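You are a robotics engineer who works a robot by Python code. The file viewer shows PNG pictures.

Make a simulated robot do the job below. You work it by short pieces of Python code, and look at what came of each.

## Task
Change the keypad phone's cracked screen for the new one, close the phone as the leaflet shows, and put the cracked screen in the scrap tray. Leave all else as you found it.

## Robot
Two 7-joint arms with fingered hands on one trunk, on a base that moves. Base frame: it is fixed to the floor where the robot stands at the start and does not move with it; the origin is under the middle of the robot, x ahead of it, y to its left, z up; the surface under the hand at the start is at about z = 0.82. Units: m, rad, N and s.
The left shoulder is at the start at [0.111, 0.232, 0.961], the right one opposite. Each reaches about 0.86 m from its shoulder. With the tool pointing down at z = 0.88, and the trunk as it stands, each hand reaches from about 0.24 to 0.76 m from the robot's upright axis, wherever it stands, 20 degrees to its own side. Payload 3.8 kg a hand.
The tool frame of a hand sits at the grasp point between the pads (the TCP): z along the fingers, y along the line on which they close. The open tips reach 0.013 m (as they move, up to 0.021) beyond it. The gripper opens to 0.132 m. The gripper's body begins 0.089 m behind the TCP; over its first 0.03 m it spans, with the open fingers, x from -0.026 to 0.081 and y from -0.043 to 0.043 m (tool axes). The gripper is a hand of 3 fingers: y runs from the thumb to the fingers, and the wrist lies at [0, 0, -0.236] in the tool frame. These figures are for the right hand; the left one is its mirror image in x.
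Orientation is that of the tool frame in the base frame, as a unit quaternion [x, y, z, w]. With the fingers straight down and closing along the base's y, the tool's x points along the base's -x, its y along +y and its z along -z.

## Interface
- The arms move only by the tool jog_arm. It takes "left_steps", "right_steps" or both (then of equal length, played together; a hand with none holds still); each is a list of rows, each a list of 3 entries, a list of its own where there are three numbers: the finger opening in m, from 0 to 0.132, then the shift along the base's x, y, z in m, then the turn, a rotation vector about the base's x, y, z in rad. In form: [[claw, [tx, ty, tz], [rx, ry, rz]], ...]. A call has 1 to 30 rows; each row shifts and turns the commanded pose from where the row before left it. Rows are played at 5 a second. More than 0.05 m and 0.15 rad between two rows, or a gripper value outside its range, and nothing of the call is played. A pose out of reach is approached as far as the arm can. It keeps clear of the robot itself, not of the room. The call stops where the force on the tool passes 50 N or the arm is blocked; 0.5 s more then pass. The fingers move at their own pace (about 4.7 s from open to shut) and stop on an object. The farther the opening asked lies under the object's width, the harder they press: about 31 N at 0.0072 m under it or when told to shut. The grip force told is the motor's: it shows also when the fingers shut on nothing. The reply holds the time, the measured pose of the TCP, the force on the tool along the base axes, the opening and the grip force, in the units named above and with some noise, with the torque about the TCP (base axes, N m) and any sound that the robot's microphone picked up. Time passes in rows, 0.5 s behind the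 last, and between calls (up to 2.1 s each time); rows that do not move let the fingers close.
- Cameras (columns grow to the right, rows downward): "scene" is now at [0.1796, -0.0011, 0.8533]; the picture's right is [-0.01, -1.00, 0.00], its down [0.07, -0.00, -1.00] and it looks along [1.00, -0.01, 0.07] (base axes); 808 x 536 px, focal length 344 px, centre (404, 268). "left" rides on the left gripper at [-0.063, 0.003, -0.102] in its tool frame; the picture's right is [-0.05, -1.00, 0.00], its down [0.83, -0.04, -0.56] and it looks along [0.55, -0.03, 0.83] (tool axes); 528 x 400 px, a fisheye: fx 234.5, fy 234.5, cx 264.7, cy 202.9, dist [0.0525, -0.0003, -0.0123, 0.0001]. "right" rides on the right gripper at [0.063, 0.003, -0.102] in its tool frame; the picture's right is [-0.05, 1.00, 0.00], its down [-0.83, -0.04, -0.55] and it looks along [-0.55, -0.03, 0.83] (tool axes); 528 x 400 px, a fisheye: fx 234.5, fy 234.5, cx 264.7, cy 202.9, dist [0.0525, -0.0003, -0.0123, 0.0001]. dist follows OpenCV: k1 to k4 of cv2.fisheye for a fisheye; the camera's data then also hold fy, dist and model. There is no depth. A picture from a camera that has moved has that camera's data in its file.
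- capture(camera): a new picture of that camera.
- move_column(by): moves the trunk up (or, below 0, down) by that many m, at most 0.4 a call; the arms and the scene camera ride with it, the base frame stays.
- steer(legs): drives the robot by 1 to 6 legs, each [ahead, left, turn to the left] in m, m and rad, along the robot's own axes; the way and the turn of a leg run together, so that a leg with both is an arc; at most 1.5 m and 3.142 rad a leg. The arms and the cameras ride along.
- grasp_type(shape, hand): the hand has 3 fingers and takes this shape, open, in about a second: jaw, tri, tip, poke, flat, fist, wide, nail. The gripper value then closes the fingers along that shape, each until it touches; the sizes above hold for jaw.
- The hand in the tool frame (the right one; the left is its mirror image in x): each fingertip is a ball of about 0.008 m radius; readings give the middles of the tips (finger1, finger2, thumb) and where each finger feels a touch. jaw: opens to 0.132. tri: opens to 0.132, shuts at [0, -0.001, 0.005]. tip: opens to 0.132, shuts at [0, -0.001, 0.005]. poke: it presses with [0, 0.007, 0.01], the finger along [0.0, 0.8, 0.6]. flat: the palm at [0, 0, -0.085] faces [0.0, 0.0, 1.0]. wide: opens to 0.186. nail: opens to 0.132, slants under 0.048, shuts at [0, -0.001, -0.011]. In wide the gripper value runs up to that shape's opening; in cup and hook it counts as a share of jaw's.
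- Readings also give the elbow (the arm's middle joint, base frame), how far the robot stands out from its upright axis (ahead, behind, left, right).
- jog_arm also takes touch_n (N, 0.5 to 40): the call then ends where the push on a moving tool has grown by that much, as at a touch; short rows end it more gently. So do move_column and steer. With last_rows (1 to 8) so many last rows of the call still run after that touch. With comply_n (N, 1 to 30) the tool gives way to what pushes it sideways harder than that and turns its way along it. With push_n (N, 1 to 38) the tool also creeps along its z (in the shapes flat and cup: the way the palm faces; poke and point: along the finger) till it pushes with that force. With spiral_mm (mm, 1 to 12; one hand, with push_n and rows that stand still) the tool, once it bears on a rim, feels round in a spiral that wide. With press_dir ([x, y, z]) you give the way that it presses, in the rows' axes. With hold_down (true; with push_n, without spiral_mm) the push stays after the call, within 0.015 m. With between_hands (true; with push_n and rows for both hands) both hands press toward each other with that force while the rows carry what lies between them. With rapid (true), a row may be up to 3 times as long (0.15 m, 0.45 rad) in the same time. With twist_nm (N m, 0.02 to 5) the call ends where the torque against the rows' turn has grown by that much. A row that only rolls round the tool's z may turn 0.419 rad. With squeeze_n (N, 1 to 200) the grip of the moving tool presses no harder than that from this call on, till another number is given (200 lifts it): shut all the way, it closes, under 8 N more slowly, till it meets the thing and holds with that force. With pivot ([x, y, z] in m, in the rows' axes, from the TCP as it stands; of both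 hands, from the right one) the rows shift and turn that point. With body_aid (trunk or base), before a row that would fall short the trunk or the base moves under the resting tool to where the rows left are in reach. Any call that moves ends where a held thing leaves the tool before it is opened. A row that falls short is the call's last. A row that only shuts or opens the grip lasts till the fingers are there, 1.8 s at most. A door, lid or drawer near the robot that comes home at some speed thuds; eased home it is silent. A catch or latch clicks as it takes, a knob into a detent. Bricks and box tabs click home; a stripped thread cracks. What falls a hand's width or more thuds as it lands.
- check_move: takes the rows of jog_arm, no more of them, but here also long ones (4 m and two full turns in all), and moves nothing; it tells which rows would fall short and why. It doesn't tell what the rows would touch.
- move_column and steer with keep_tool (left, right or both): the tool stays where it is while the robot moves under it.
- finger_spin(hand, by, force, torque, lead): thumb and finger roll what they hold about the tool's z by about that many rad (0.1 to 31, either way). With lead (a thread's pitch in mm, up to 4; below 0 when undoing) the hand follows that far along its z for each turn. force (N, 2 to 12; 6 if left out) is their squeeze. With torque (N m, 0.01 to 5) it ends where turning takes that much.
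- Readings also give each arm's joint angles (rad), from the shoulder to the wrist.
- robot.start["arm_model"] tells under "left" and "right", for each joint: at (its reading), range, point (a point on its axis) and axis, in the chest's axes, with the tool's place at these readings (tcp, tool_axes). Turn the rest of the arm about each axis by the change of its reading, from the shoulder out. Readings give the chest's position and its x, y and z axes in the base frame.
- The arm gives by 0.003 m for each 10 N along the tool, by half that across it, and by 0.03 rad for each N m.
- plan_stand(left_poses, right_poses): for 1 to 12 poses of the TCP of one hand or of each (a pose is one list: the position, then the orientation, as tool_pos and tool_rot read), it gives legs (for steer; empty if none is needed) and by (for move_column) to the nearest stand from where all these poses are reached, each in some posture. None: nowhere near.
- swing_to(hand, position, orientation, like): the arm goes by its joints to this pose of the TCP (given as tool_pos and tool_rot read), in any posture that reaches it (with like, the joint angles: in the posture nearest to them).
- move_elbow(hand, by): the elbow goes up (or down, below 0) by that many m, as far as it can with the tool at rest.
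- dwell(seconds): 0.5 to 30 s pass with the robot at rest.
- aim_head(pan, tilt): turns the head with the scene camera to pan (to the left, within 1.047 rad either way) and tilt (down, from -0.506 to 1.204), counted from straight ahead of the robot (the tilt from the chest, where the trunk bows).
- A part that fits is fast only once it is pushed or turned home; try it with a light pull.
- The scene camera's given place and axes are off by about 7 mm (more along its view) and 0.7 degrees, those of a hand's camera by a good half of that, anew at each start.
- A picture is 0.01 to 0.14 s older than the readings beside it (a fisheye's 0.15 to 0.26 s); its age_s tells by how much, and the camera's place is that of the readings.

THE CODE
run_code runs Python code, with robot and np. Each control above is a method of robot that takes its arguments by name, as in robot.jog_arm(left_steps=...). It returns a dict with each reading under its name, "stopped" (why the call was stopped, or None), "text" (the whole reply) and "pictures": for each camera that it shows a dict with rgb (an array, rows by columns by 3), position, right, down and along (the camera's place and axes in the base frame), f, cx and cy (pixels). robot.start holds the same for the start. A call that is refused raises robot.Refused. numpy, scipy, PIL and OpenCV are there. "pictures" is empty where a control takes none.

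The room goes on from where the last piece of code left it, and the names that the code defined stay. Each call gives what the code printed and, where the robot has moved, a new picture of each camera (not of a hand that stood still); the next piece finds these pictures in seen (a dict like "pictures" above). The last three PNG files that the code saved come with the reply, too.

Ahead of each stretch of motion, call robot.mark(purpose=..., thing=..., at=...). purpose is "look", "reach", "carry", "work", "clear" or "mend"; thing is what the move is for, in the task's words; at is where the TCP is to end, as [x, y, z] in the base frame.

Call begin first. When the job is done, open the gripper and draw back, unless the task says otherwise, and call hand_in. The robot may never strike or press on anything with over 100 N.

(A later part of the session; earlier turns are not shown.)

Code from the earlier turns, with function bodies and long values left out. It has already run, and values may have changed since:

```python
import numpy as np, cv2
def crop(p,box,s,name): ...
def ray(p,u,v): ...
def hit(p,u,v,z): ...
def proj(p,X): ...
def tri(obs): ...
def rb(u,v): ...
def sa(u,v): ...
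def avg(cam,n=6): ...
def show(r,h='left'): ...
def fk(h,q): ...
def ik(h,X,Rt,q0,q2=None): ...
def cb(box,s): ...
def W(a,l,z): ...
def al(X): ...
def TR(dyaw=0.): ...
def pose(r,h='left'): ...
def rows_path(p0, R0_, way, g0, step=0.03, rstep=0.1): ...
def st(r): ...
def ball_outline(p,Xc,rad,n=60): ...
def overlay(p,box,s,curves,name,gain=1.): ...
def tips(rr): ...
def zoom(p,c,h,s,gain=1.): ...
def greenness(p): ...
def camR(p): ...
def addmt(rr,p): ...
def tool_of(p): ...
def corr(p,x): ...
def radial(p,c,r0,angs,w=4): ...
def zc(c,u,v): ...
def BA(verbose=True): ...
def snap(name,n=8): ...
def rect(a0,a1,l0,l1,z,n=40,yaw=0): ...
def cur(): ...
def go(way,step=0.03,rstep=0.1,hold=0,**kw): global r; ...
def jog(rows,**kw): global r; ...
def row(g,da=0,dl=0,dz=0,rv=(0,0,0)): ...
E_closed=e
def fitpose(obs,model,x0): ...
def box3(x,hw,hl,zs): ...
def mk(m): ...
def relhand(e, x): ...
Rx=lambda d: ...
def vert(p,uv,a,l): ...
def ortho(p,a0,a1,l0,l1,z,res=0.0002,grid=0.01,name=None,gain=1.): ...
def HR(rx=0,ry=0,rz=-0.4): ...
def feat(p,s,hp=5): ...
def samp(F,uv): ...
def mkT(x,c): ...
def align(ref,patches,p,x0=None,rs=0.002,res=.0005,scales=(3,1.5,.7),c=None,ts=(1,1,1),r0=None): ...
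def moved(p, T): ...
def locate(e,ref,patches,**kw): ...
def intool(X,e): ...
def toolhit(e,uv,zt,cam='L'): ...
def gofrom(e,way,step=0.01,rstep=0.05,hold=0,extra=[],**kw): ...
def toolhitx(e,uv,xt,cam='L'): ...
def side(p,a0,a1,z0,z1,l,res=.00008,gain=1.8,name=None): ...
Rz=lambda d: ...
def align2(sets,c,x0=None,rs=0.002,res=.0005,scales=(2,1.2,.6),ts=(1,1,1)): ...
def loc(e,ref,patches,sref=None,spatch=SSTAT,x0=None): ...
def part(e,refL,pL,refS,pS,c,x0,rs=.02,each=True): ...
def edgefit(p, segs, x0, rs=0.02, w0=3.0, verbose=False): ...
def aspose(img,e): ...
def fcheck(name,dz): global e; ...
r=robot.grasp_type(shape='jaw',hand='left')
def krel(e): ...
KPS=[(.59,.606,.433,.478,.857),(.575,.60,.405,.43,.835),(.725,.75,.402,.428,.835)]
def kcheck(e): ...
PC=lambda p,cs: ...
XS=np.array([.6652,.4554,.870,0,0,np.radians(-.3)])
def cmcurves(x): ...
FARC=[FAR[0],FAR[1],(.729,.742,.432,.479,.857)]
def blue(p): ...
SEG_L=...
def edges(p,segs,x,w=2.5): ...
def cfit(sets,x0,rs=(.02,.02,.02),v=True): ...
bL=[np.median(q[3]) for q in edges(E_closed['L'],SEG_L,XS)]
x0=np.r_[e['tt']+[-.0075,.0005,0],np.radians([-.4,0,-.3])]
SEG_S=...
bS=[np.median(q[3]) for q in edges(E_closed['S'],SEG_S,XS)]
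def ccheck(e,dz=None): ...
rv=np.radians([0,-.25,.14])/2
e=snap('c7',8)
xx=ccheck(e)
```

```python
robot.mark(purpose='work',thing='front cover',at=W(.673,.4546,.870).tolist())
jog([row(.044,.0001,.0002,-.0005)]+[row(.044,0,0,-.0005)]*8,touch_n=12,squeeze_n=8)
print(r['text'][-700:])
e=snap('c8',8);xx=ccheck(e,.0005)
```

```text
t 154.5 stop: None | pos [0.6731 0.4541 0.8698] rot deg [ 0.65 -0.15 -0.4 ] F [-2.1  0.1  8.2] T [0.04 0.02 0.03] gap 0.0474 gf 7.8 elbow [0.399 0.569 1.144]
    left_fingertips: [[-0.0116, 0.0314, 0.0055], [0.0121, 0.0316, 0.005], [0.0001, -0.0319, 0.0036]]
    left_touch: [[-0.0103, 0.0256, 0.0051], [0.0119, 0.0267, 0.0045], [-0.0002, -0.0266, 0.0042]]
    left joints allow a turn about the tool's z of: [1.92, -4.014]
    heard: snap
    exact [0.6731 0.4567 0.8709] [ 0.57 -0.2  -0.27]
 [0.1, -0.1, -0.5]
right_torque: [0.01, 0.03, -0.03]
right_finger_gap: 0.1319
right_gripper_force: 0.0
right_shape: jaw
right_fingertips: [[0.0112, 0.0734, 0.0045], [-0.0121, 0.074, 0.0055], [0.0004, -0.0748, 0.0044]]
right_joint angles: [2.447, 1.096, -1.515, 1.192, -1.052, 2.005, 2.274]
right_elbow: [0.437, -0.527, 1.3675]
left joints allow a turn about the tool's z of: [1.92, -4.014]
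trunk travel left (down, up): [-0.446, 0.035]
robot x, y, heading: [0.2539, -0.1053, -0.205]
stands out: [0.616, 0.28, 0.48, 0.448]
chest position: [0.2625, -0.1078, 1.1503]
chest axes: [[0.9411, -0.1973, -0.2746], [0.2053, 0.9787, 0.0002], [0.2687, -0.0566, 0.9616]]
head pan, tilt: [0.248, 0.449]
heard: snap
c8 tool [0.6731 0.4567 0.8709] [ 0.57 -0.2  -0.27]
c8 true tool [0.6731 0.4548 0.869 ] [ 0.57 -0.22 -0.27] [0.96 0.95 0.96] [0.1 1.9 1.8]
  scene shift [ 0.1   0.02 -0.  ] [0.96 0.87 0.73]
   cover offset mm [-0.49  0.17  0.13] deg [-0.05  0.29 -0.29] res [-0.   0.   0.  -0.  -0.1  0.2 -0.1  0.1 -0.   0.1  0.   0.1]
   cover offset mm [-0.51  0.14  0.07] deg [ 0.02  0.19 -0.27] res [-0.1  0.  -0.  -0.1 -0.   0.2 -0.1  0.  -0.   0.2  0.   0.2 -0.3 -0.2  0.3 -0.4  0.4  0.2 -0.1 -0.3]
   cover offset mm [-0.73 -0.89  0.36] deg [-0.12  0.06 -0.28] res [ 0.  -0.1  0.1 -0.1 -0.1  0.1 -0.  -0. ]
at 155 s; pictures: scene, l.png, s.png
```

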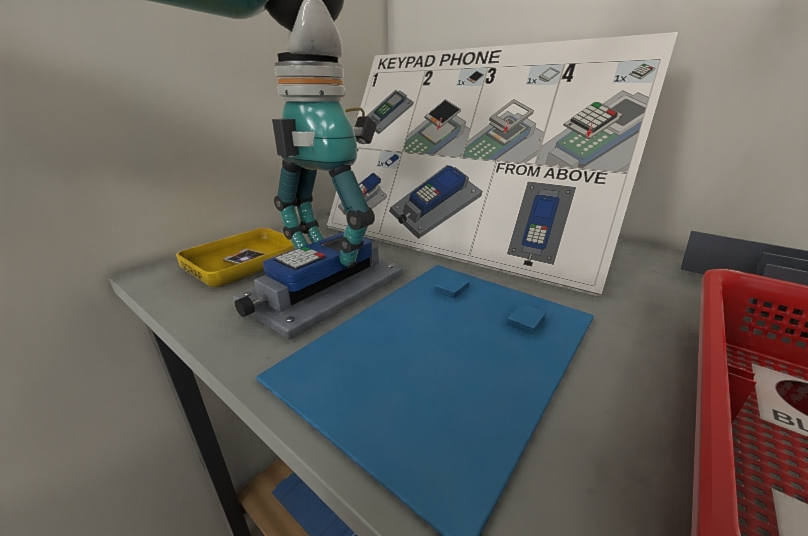

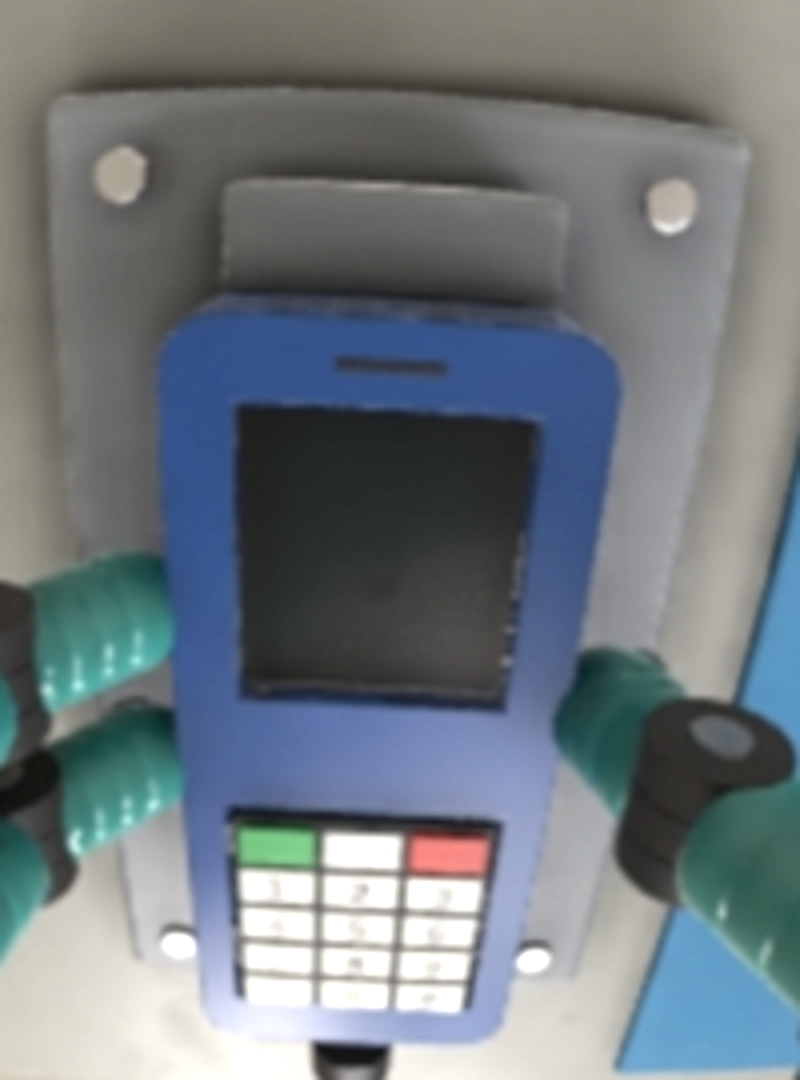

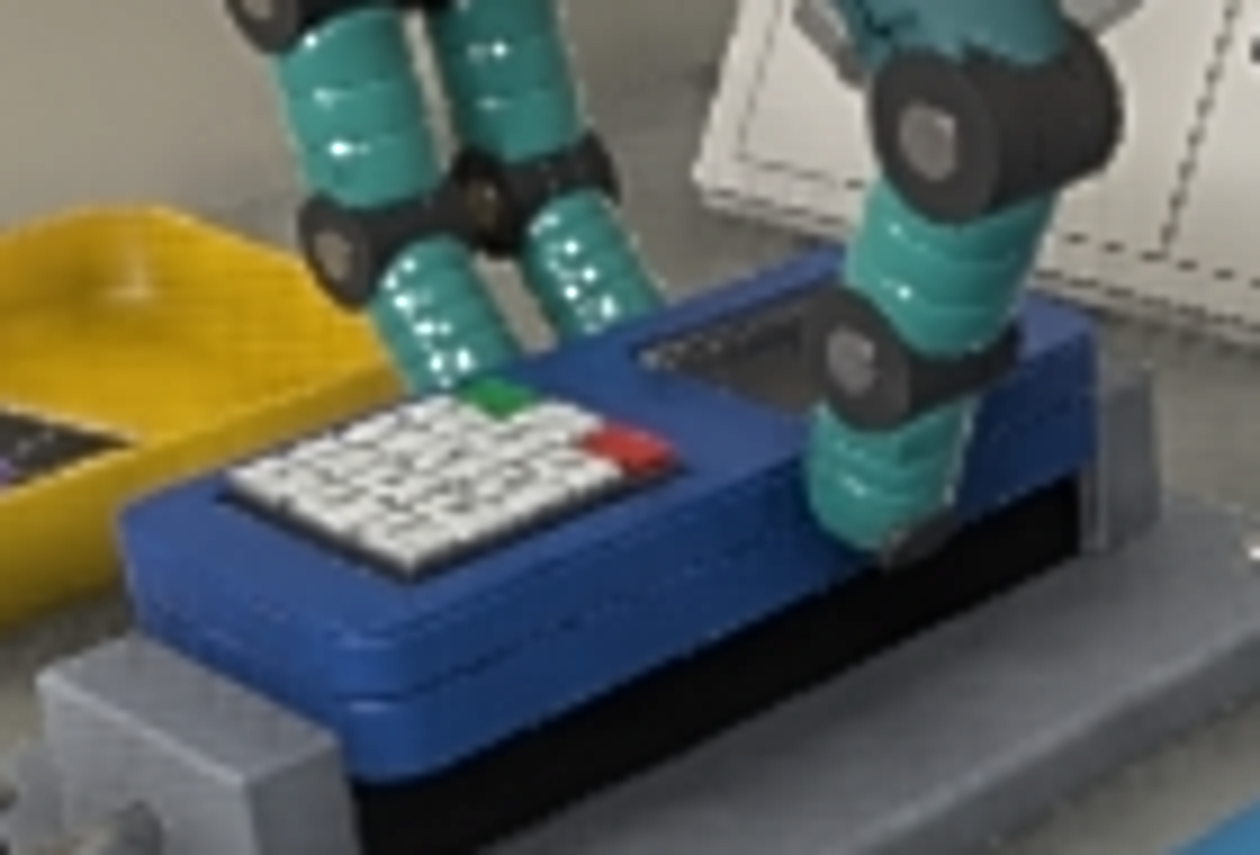

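```python
jog([row(.044,0,0,.0006)]*5+[row(.044)]*2,squeeze_n=8)
e=snap('c9',8);xx=ccheck(e,.0002)
overlay(E_closed['S'],(250,205,390,300),9,[],'r.png',1.3);
```

```text
t 156.0 stop: None | pos [0.6736 0.4554 0.87  ] rot deg [ 0.62 -0.04 -0.26] F [ 0.3 -0.   2.8] T [0.03 0.02 0.  ] gap 0.0474 gf 7.8 elbow [0.399 0.569 1.144]
    left_mean force: [0.41, 0.33, 3.09]
    left_fingertips: [[-0.0116, 0.0314, 0.0055], [0.0121, 0.0316, 0.005], [0.0001, -0.0319, 0.0036]]
    left_touch: [[-0.0115, 0.0249, 0.0048], [0.0122, 0.026, 0.0048], [0.0001, -0.0241, 0.0043]]
    left joints allow a turn about the tool's z of: [1.92, -4.014]
    exact [0.6722 0.455  0.8693] [ 0.63 -0.1  -0.2 ]
c9 tool [0.6722 0.455  0.8693] [ 0.63 -0.1  -0.2 ]
c9 true tool [0.673  0.4549 0.8695] [ 0.63 -0.11 -0.21] [0.93 0.97 0.96] [-0.8  0.1 -0.2]
  scene shift [0.08 0.01 0.03] [0.96 0.88 0.78]
   cover offset mm [-0.43  0.07  0.18] deg [-0.03  0.21 -0.2 ] res [-0.   0.  -0.  -0.  -0.   0.1  0.1 -0.  -0.   0.1  0.1 -0. ]
   cover offset mm [-0.46  0.04  0.12] deg [ 0.06  0.11 -0.19] res [-0.   0.  -0.1 -0.1  0.   0.   0.1 -0.  -0.   0.1  0.1  0.2 -0.2 -0.2  0.3 -0.3  0.2  0.2 -0.1 -0.2]
   cover offset mm [-0.66 -0.8   0.35] deg [-0.04 -0.03 -0.19] res [ 0.1 -0.1  0.  -0.1 -0.2  0.1 -0.  -0. ]
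at 156 s; pictures: scene, l.png, s.png, r.png
```

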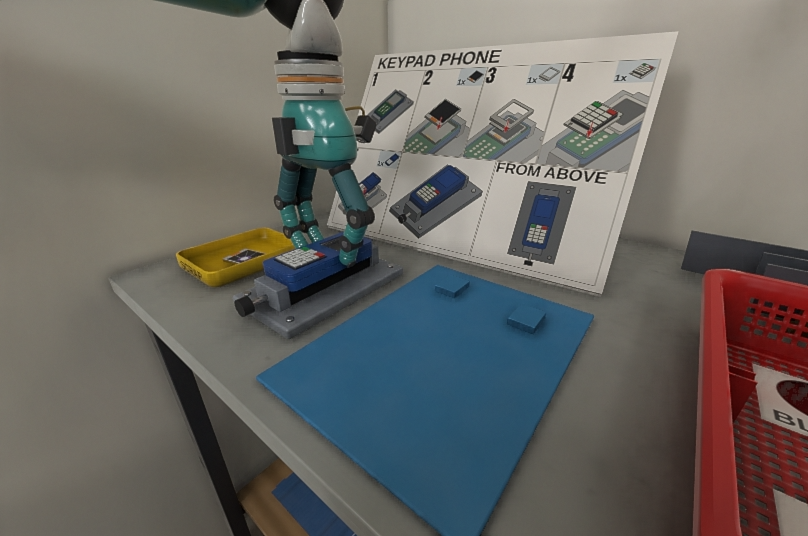

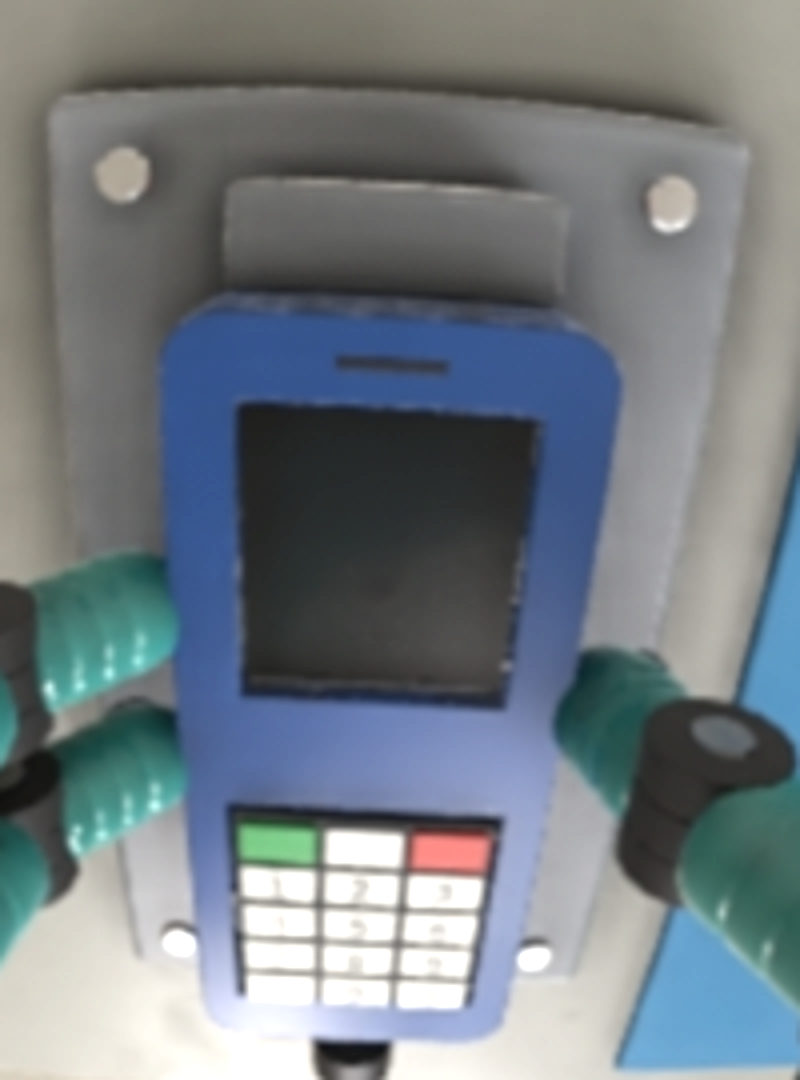

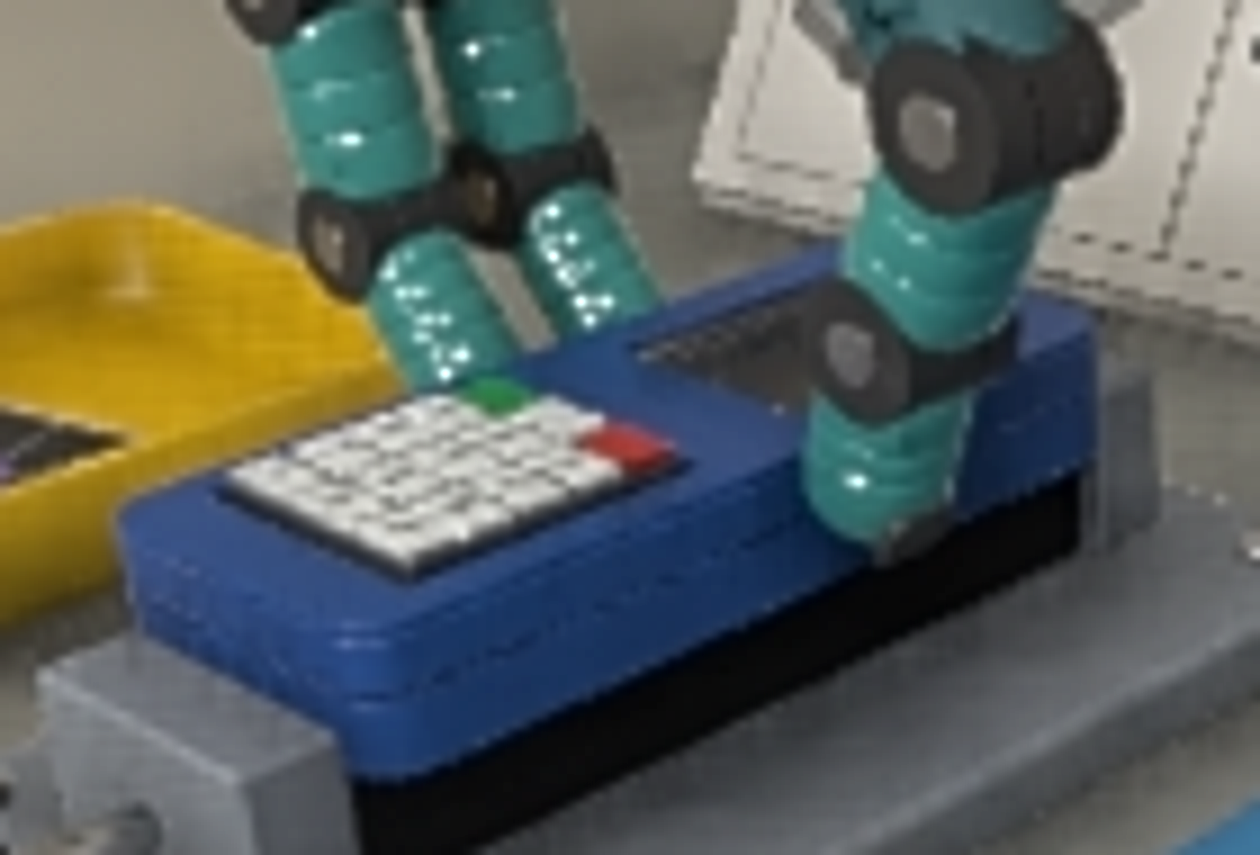

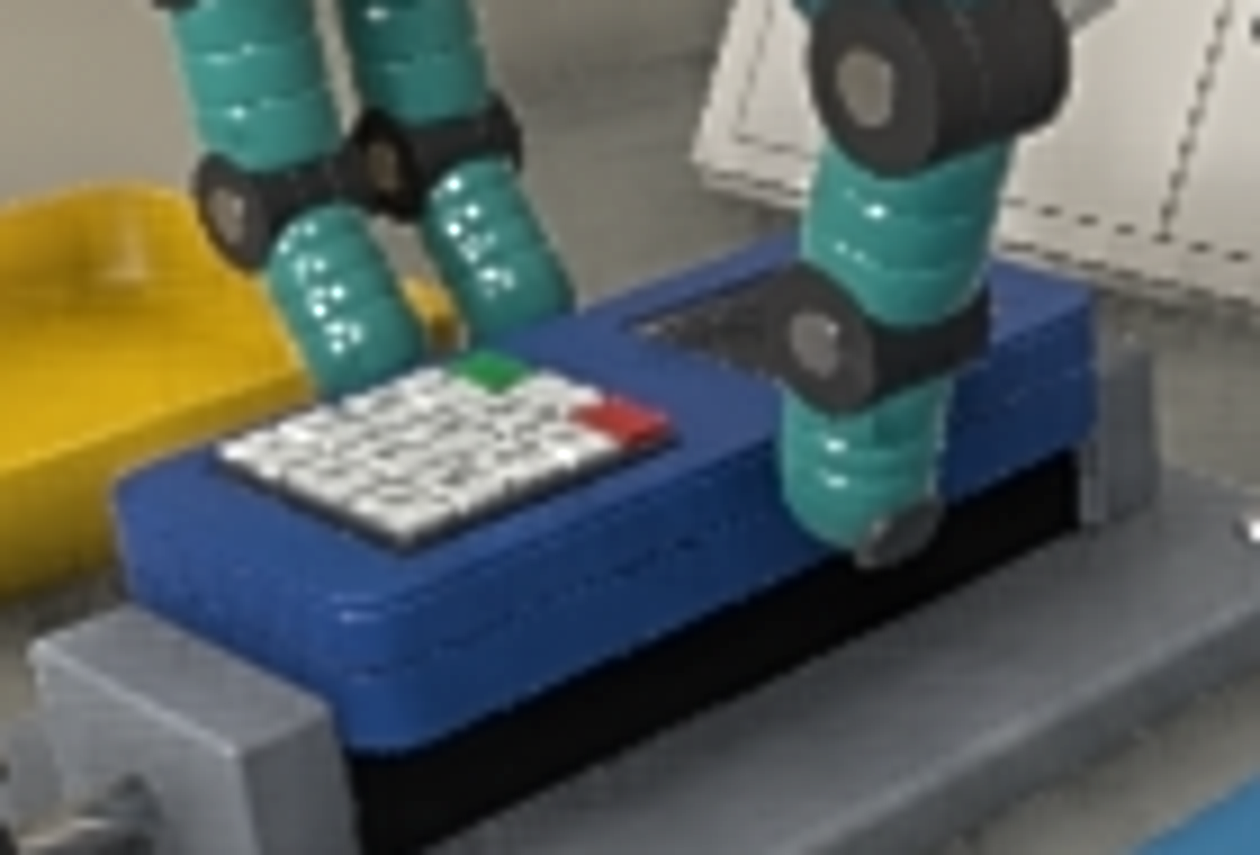

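```python
jog([row(.044,0,0,.00065)]*4+[row(.044)]*3,squeeze_n=8)
e=snap('c10',8);xx=ccheck(e,.0002)
```

```text
t 157.5 stop: None | pos [0.673  0.4548 0.8712] rot deg [ 0.58  0.07 -0.26] F [-0.5  1.2 -2.3] T [ 0.01 -0.02  0.02] gap 0.0474 gf 7.8 elbow [0.4   0.568 1.145]
    left_mean force: [0.74, 0.92, -1.86]
    left_fingertips: [[-0.0116, 0.0317, 0.0044], [0.0121, 0.0316, 0.005], [0.0001, -0.0319, 0.0036]]
    left_touch: [[-0.0111, 0.0263, 0.0047], [0.0118, 0.0257, 0.0049], [0.0003, -0.0248, 0.0032]]
    left joints allow a turn about the tool's z of: [1.92, -4.014]
    exact [0.6731 0.4542 0.8711] [ 0.65  0.   -0.23]
c10 tool [0.6731 0.4542 0.8711] [ 0.65  0.   -0.23]
c10 true tool [0.673  0.4547 0.8703] [ 0.65 -0.02 -0.23] [0.93 0.95 0.95] [ 0.1 -0.5  0.8]
  scene shift [ 0.06  0.01 -0.  ] [0.96 0.9  0.79]
   cover offset mm [-0.48  0.05  0.18] deg [-0.03  0.23 -0.19] res [-0.1  0.1 -0.1 -0.1 -0.   0.1 -0.1 -0.1  0.   0.  -0.   0. ]
   cover offset mm [-0.47  0.03  0.17] deg [ 0.01  0.13 -0.17] res [-0.1  0.1 -0.1 -0.1  0.   0.1 -0.1 -0.1 -0.   0.1 -0.   0.1 -0.2 -0.2  0.4 -0.3  0.2  0.2  0.  -0.2]
   cover offset mm [-0.5  -0.69  0.34] deg [-0.1  -0.   -0.15] res [ 0.  -0.1  0.1  0.  -0.2  0.  -0.  -0. ]
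at 158 s; pictures: scene, l.png, s.png
```

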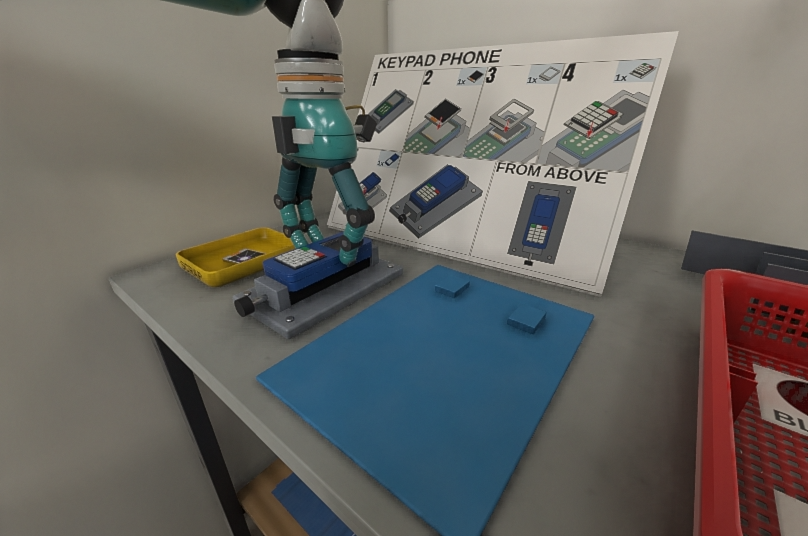

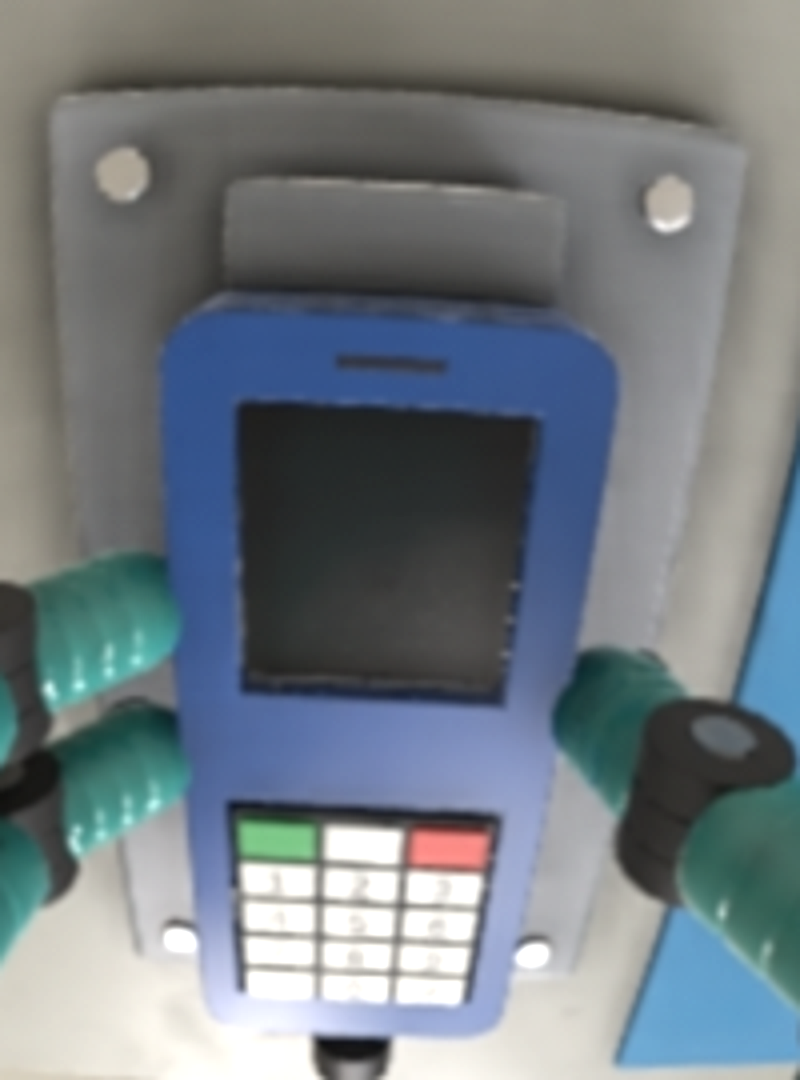

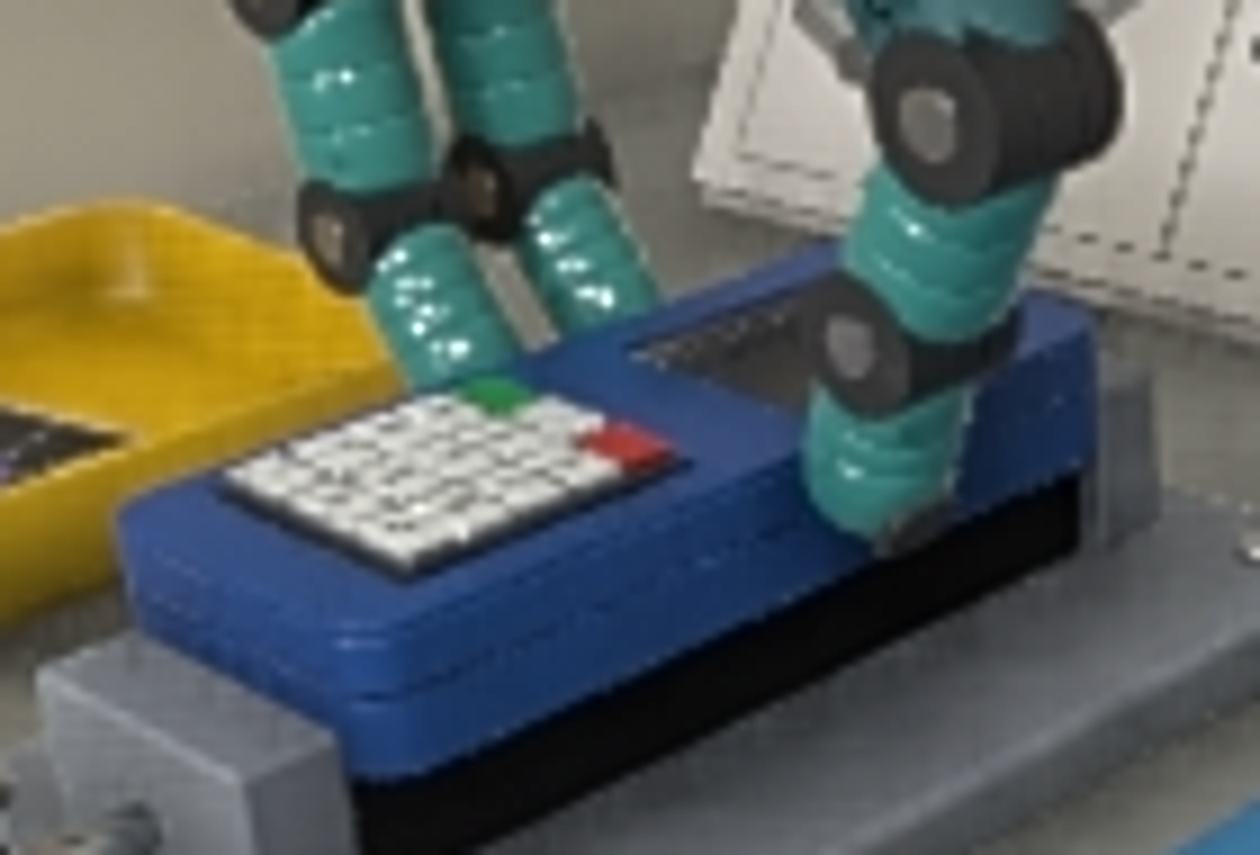

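```python
robot.mark(purpose='clear',thing='front cover',at=W(.64,.45,.975).tolist())
jog([row(.06),row(.062,0,0,.005),row(.066,0,0,.014),row(.07,-.005,0,.024),row(.074,-.011,-.002,.028),row(.078,-.011,-.002,.022),row(.08,-.006,-.001,.011)])
e=snap('final',8);E_fin=e
overlay(e['S'],(165,210,415,345),5,[],'s.png',1.3)
overlay(e['L'],(50,20,370,250),3.5,[],'l.png',1.2)
overlay(e['S'],(330,30,680,300),3.5,[],'leaf.png',1.2);
```

```text
t 160.1 stop: None | pos [0.6419 0.4496 0.9743] rot deg [ 0.65 -0.15 -0.26] F [ 0.3 -0.2  0. ] T [ 0.01 -0.    0.03] gap 0.0789 gf 0.1 elbow [0.375 0.587 1.198]
    left_fingertips: [[-0.0121, 0.0474, 0.006], [0.0117, 0.0474, 0.0054], [-0.0003, -0.048, 0.0045]]
    left joints allow a turn about the tool's z of: [1.92, -4.014]
    exact [0.6409 0.4502 0.9738] [ 0.59 -0.09 -0.16]
final tool [0.6409 0.4502 0.9738] [ 0.59 -0.09 -0.16]
at 160 s; pictures: scene, left, s.png, l.png, leaf.png
```

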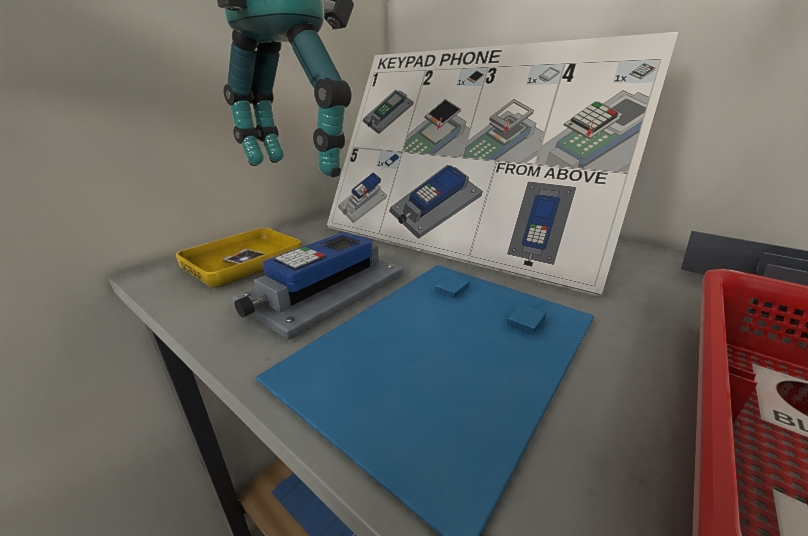

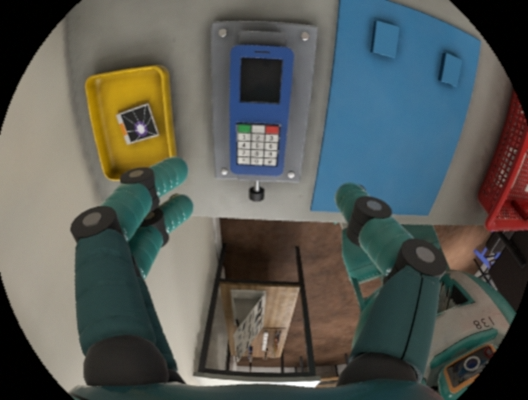

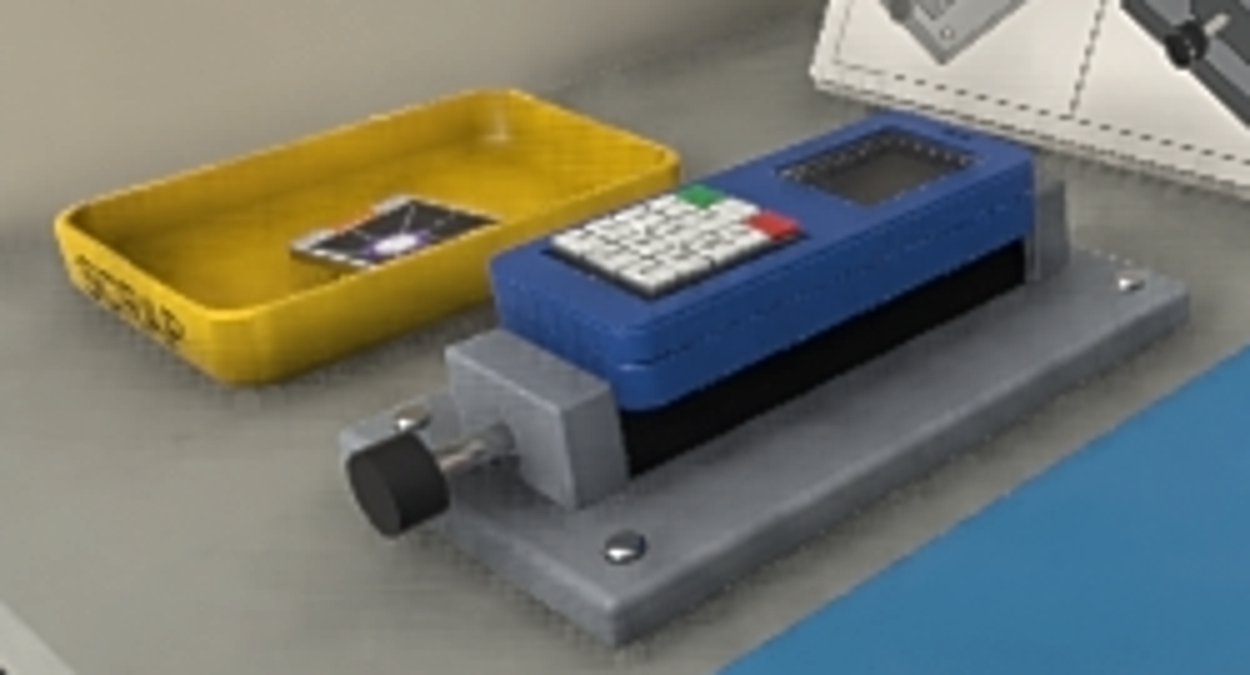

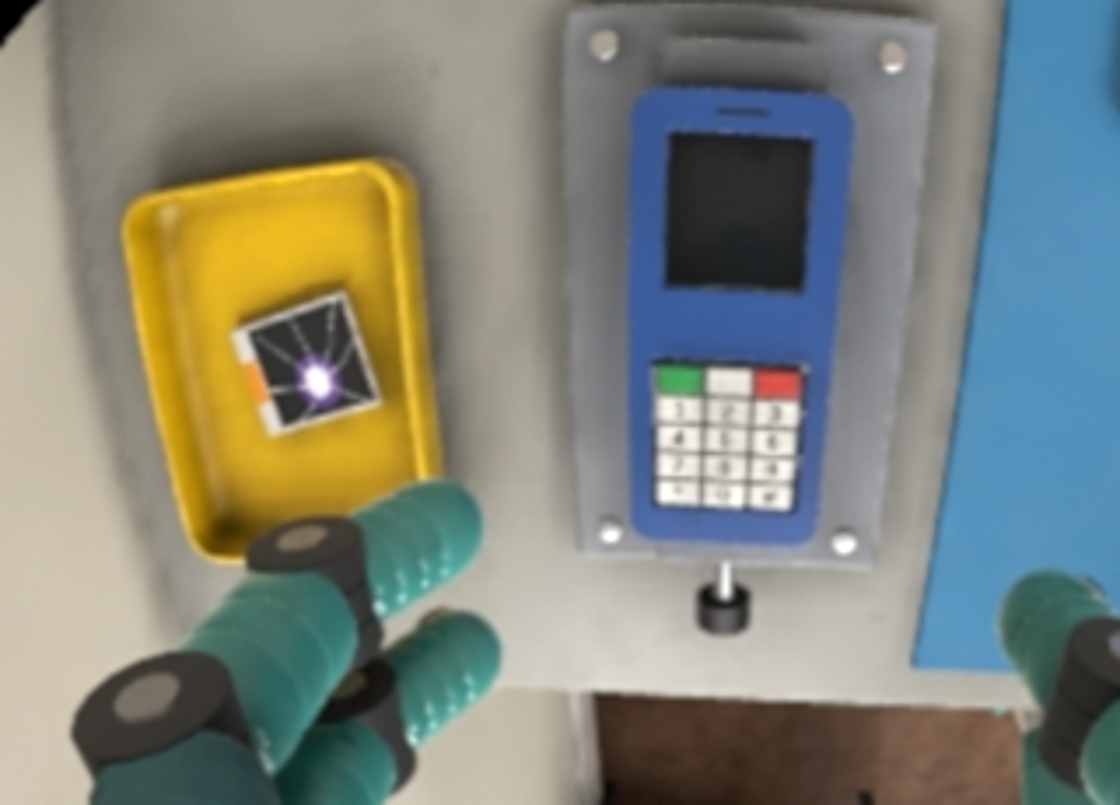

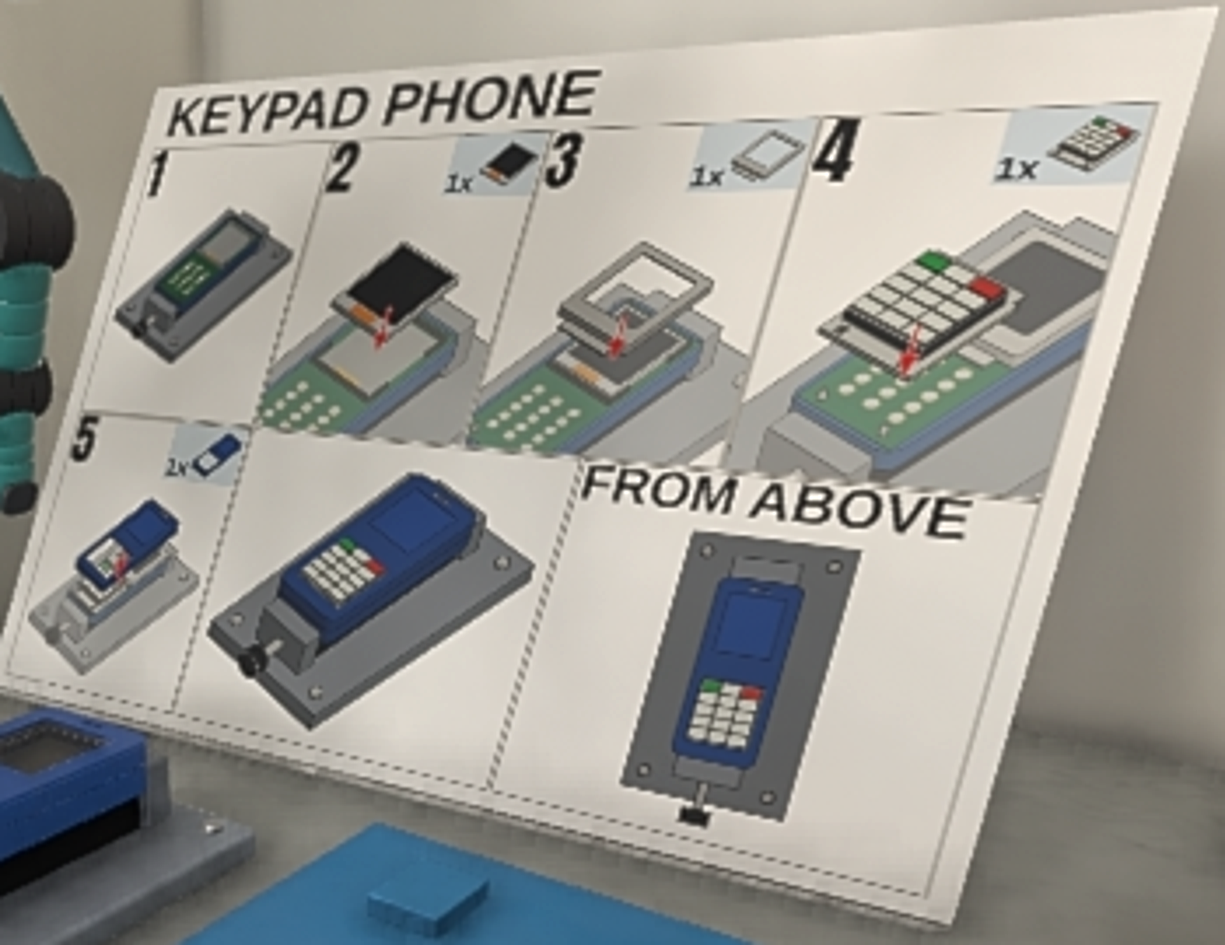

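```python
xx=ccheck(E_fin,.0001)
overlay(E_closed['S'],(250,205,390,300),9,[],'r.png',1.3);
```

```text
final true tool [0.6447 0.4498 0.9687] [ 0.6  -0.09 -0.16] [0.88 0.87 0.91] [-3.8  0.4  5. ]
  scene shift [ 0.11  0.15 -0.05] [0.96 0.82 0.85]
   cover offset mm [-0.11  0.11 -1.12] deg [ 0.16 -0.05 -0.16] res [-0.2 -0.1 -0.1  0.1  0.4 -0.2 -0.5 -0.4 -0.2 -0.1 -0.2 -0.1]
   cover offset mm [ 0.08  0.12 -0.18] deg [-0.08 -0.17 -0.17] res [-0.  -0.1  0.2  0.1  0.3 -0.1 -0.4 -0.5 -0.4 -0.2 -0.3 -0.3  0.3 -0.2  0.1  nan -0.   0.2 -0.   0.1]
   cover offset mm [-0.65 -0.89  0.42] deg [-0.11 -0.05 -0.2 ] res [ 0.1 -0.2  0.   0.  -0.2  0.1 -0.  -0. ]
at 160 s; pictures: l.png, s.png, r.png
```

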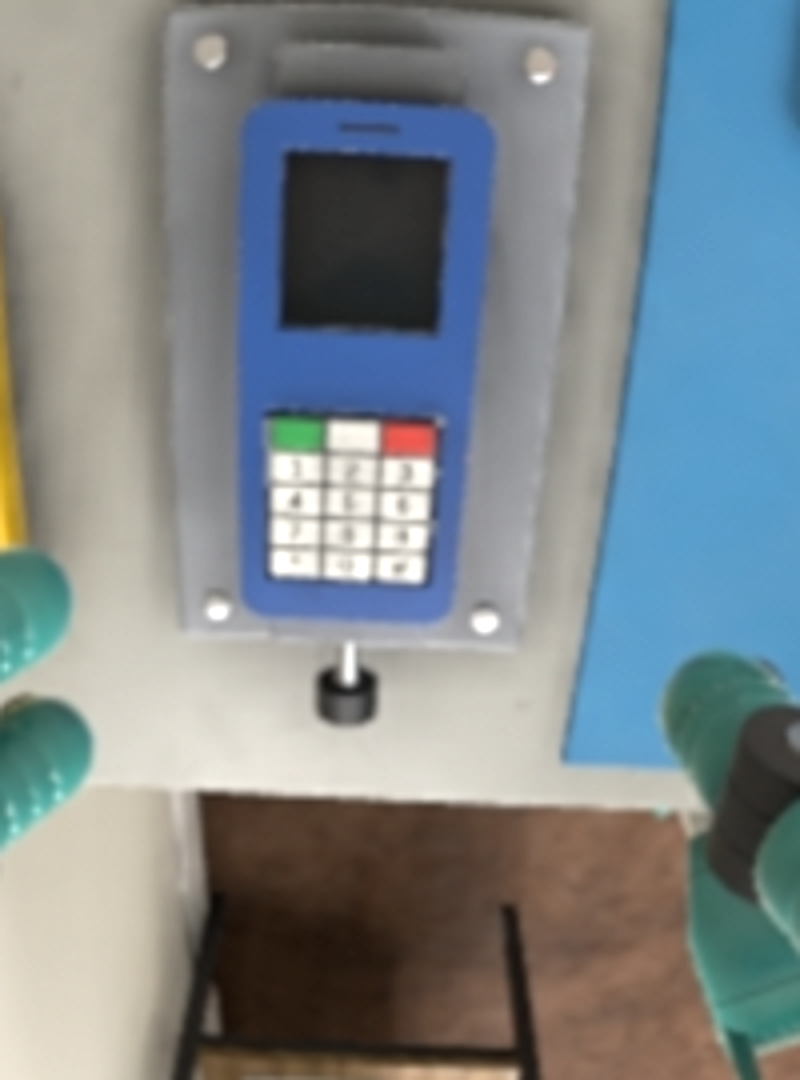

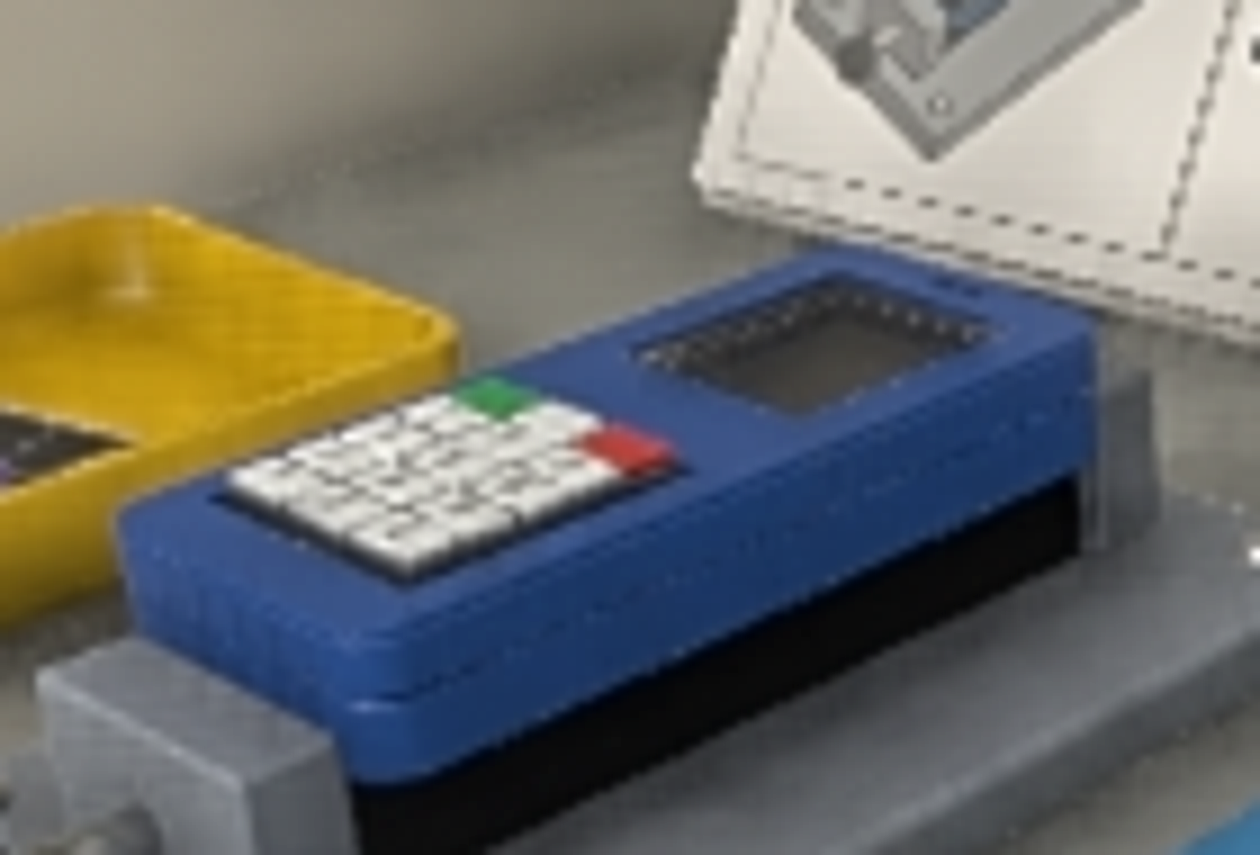

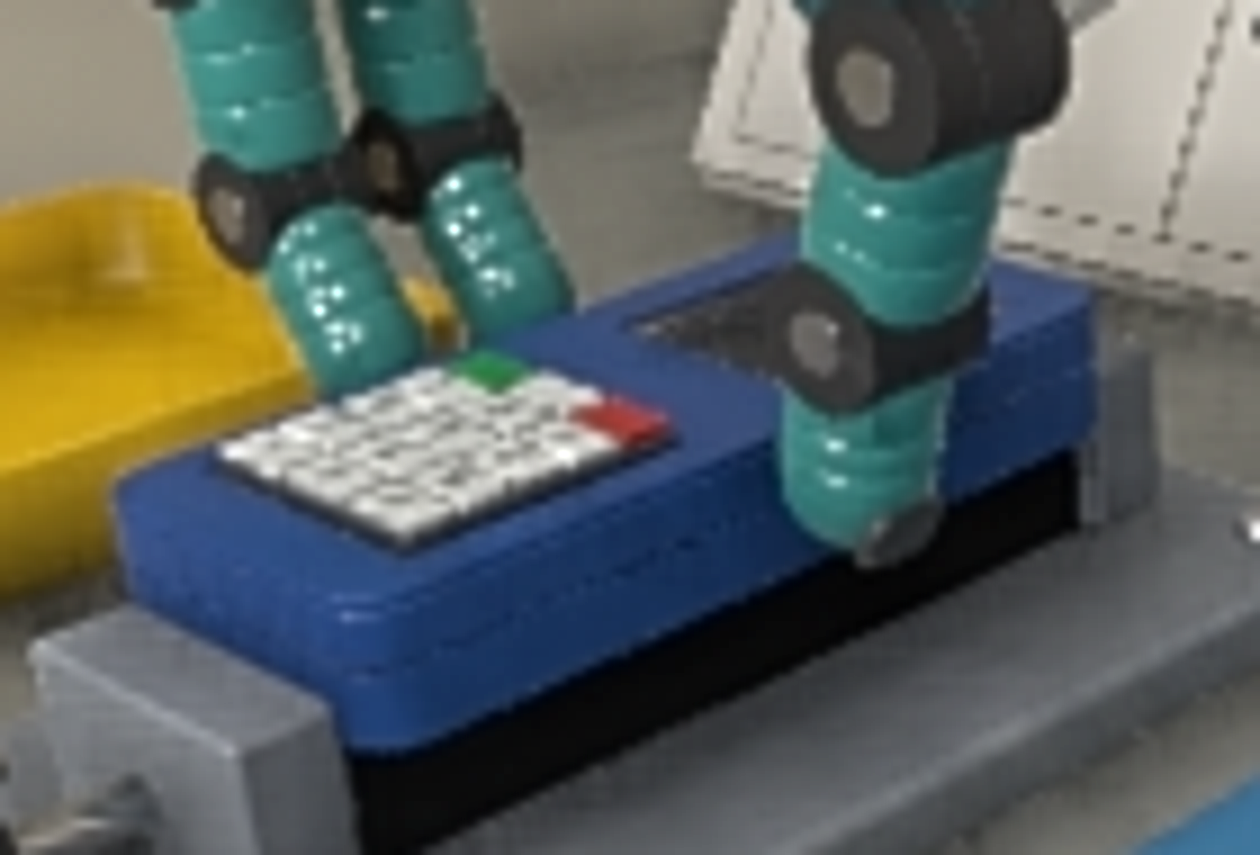

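Request:
hand_in()

```text
Handed in.
```

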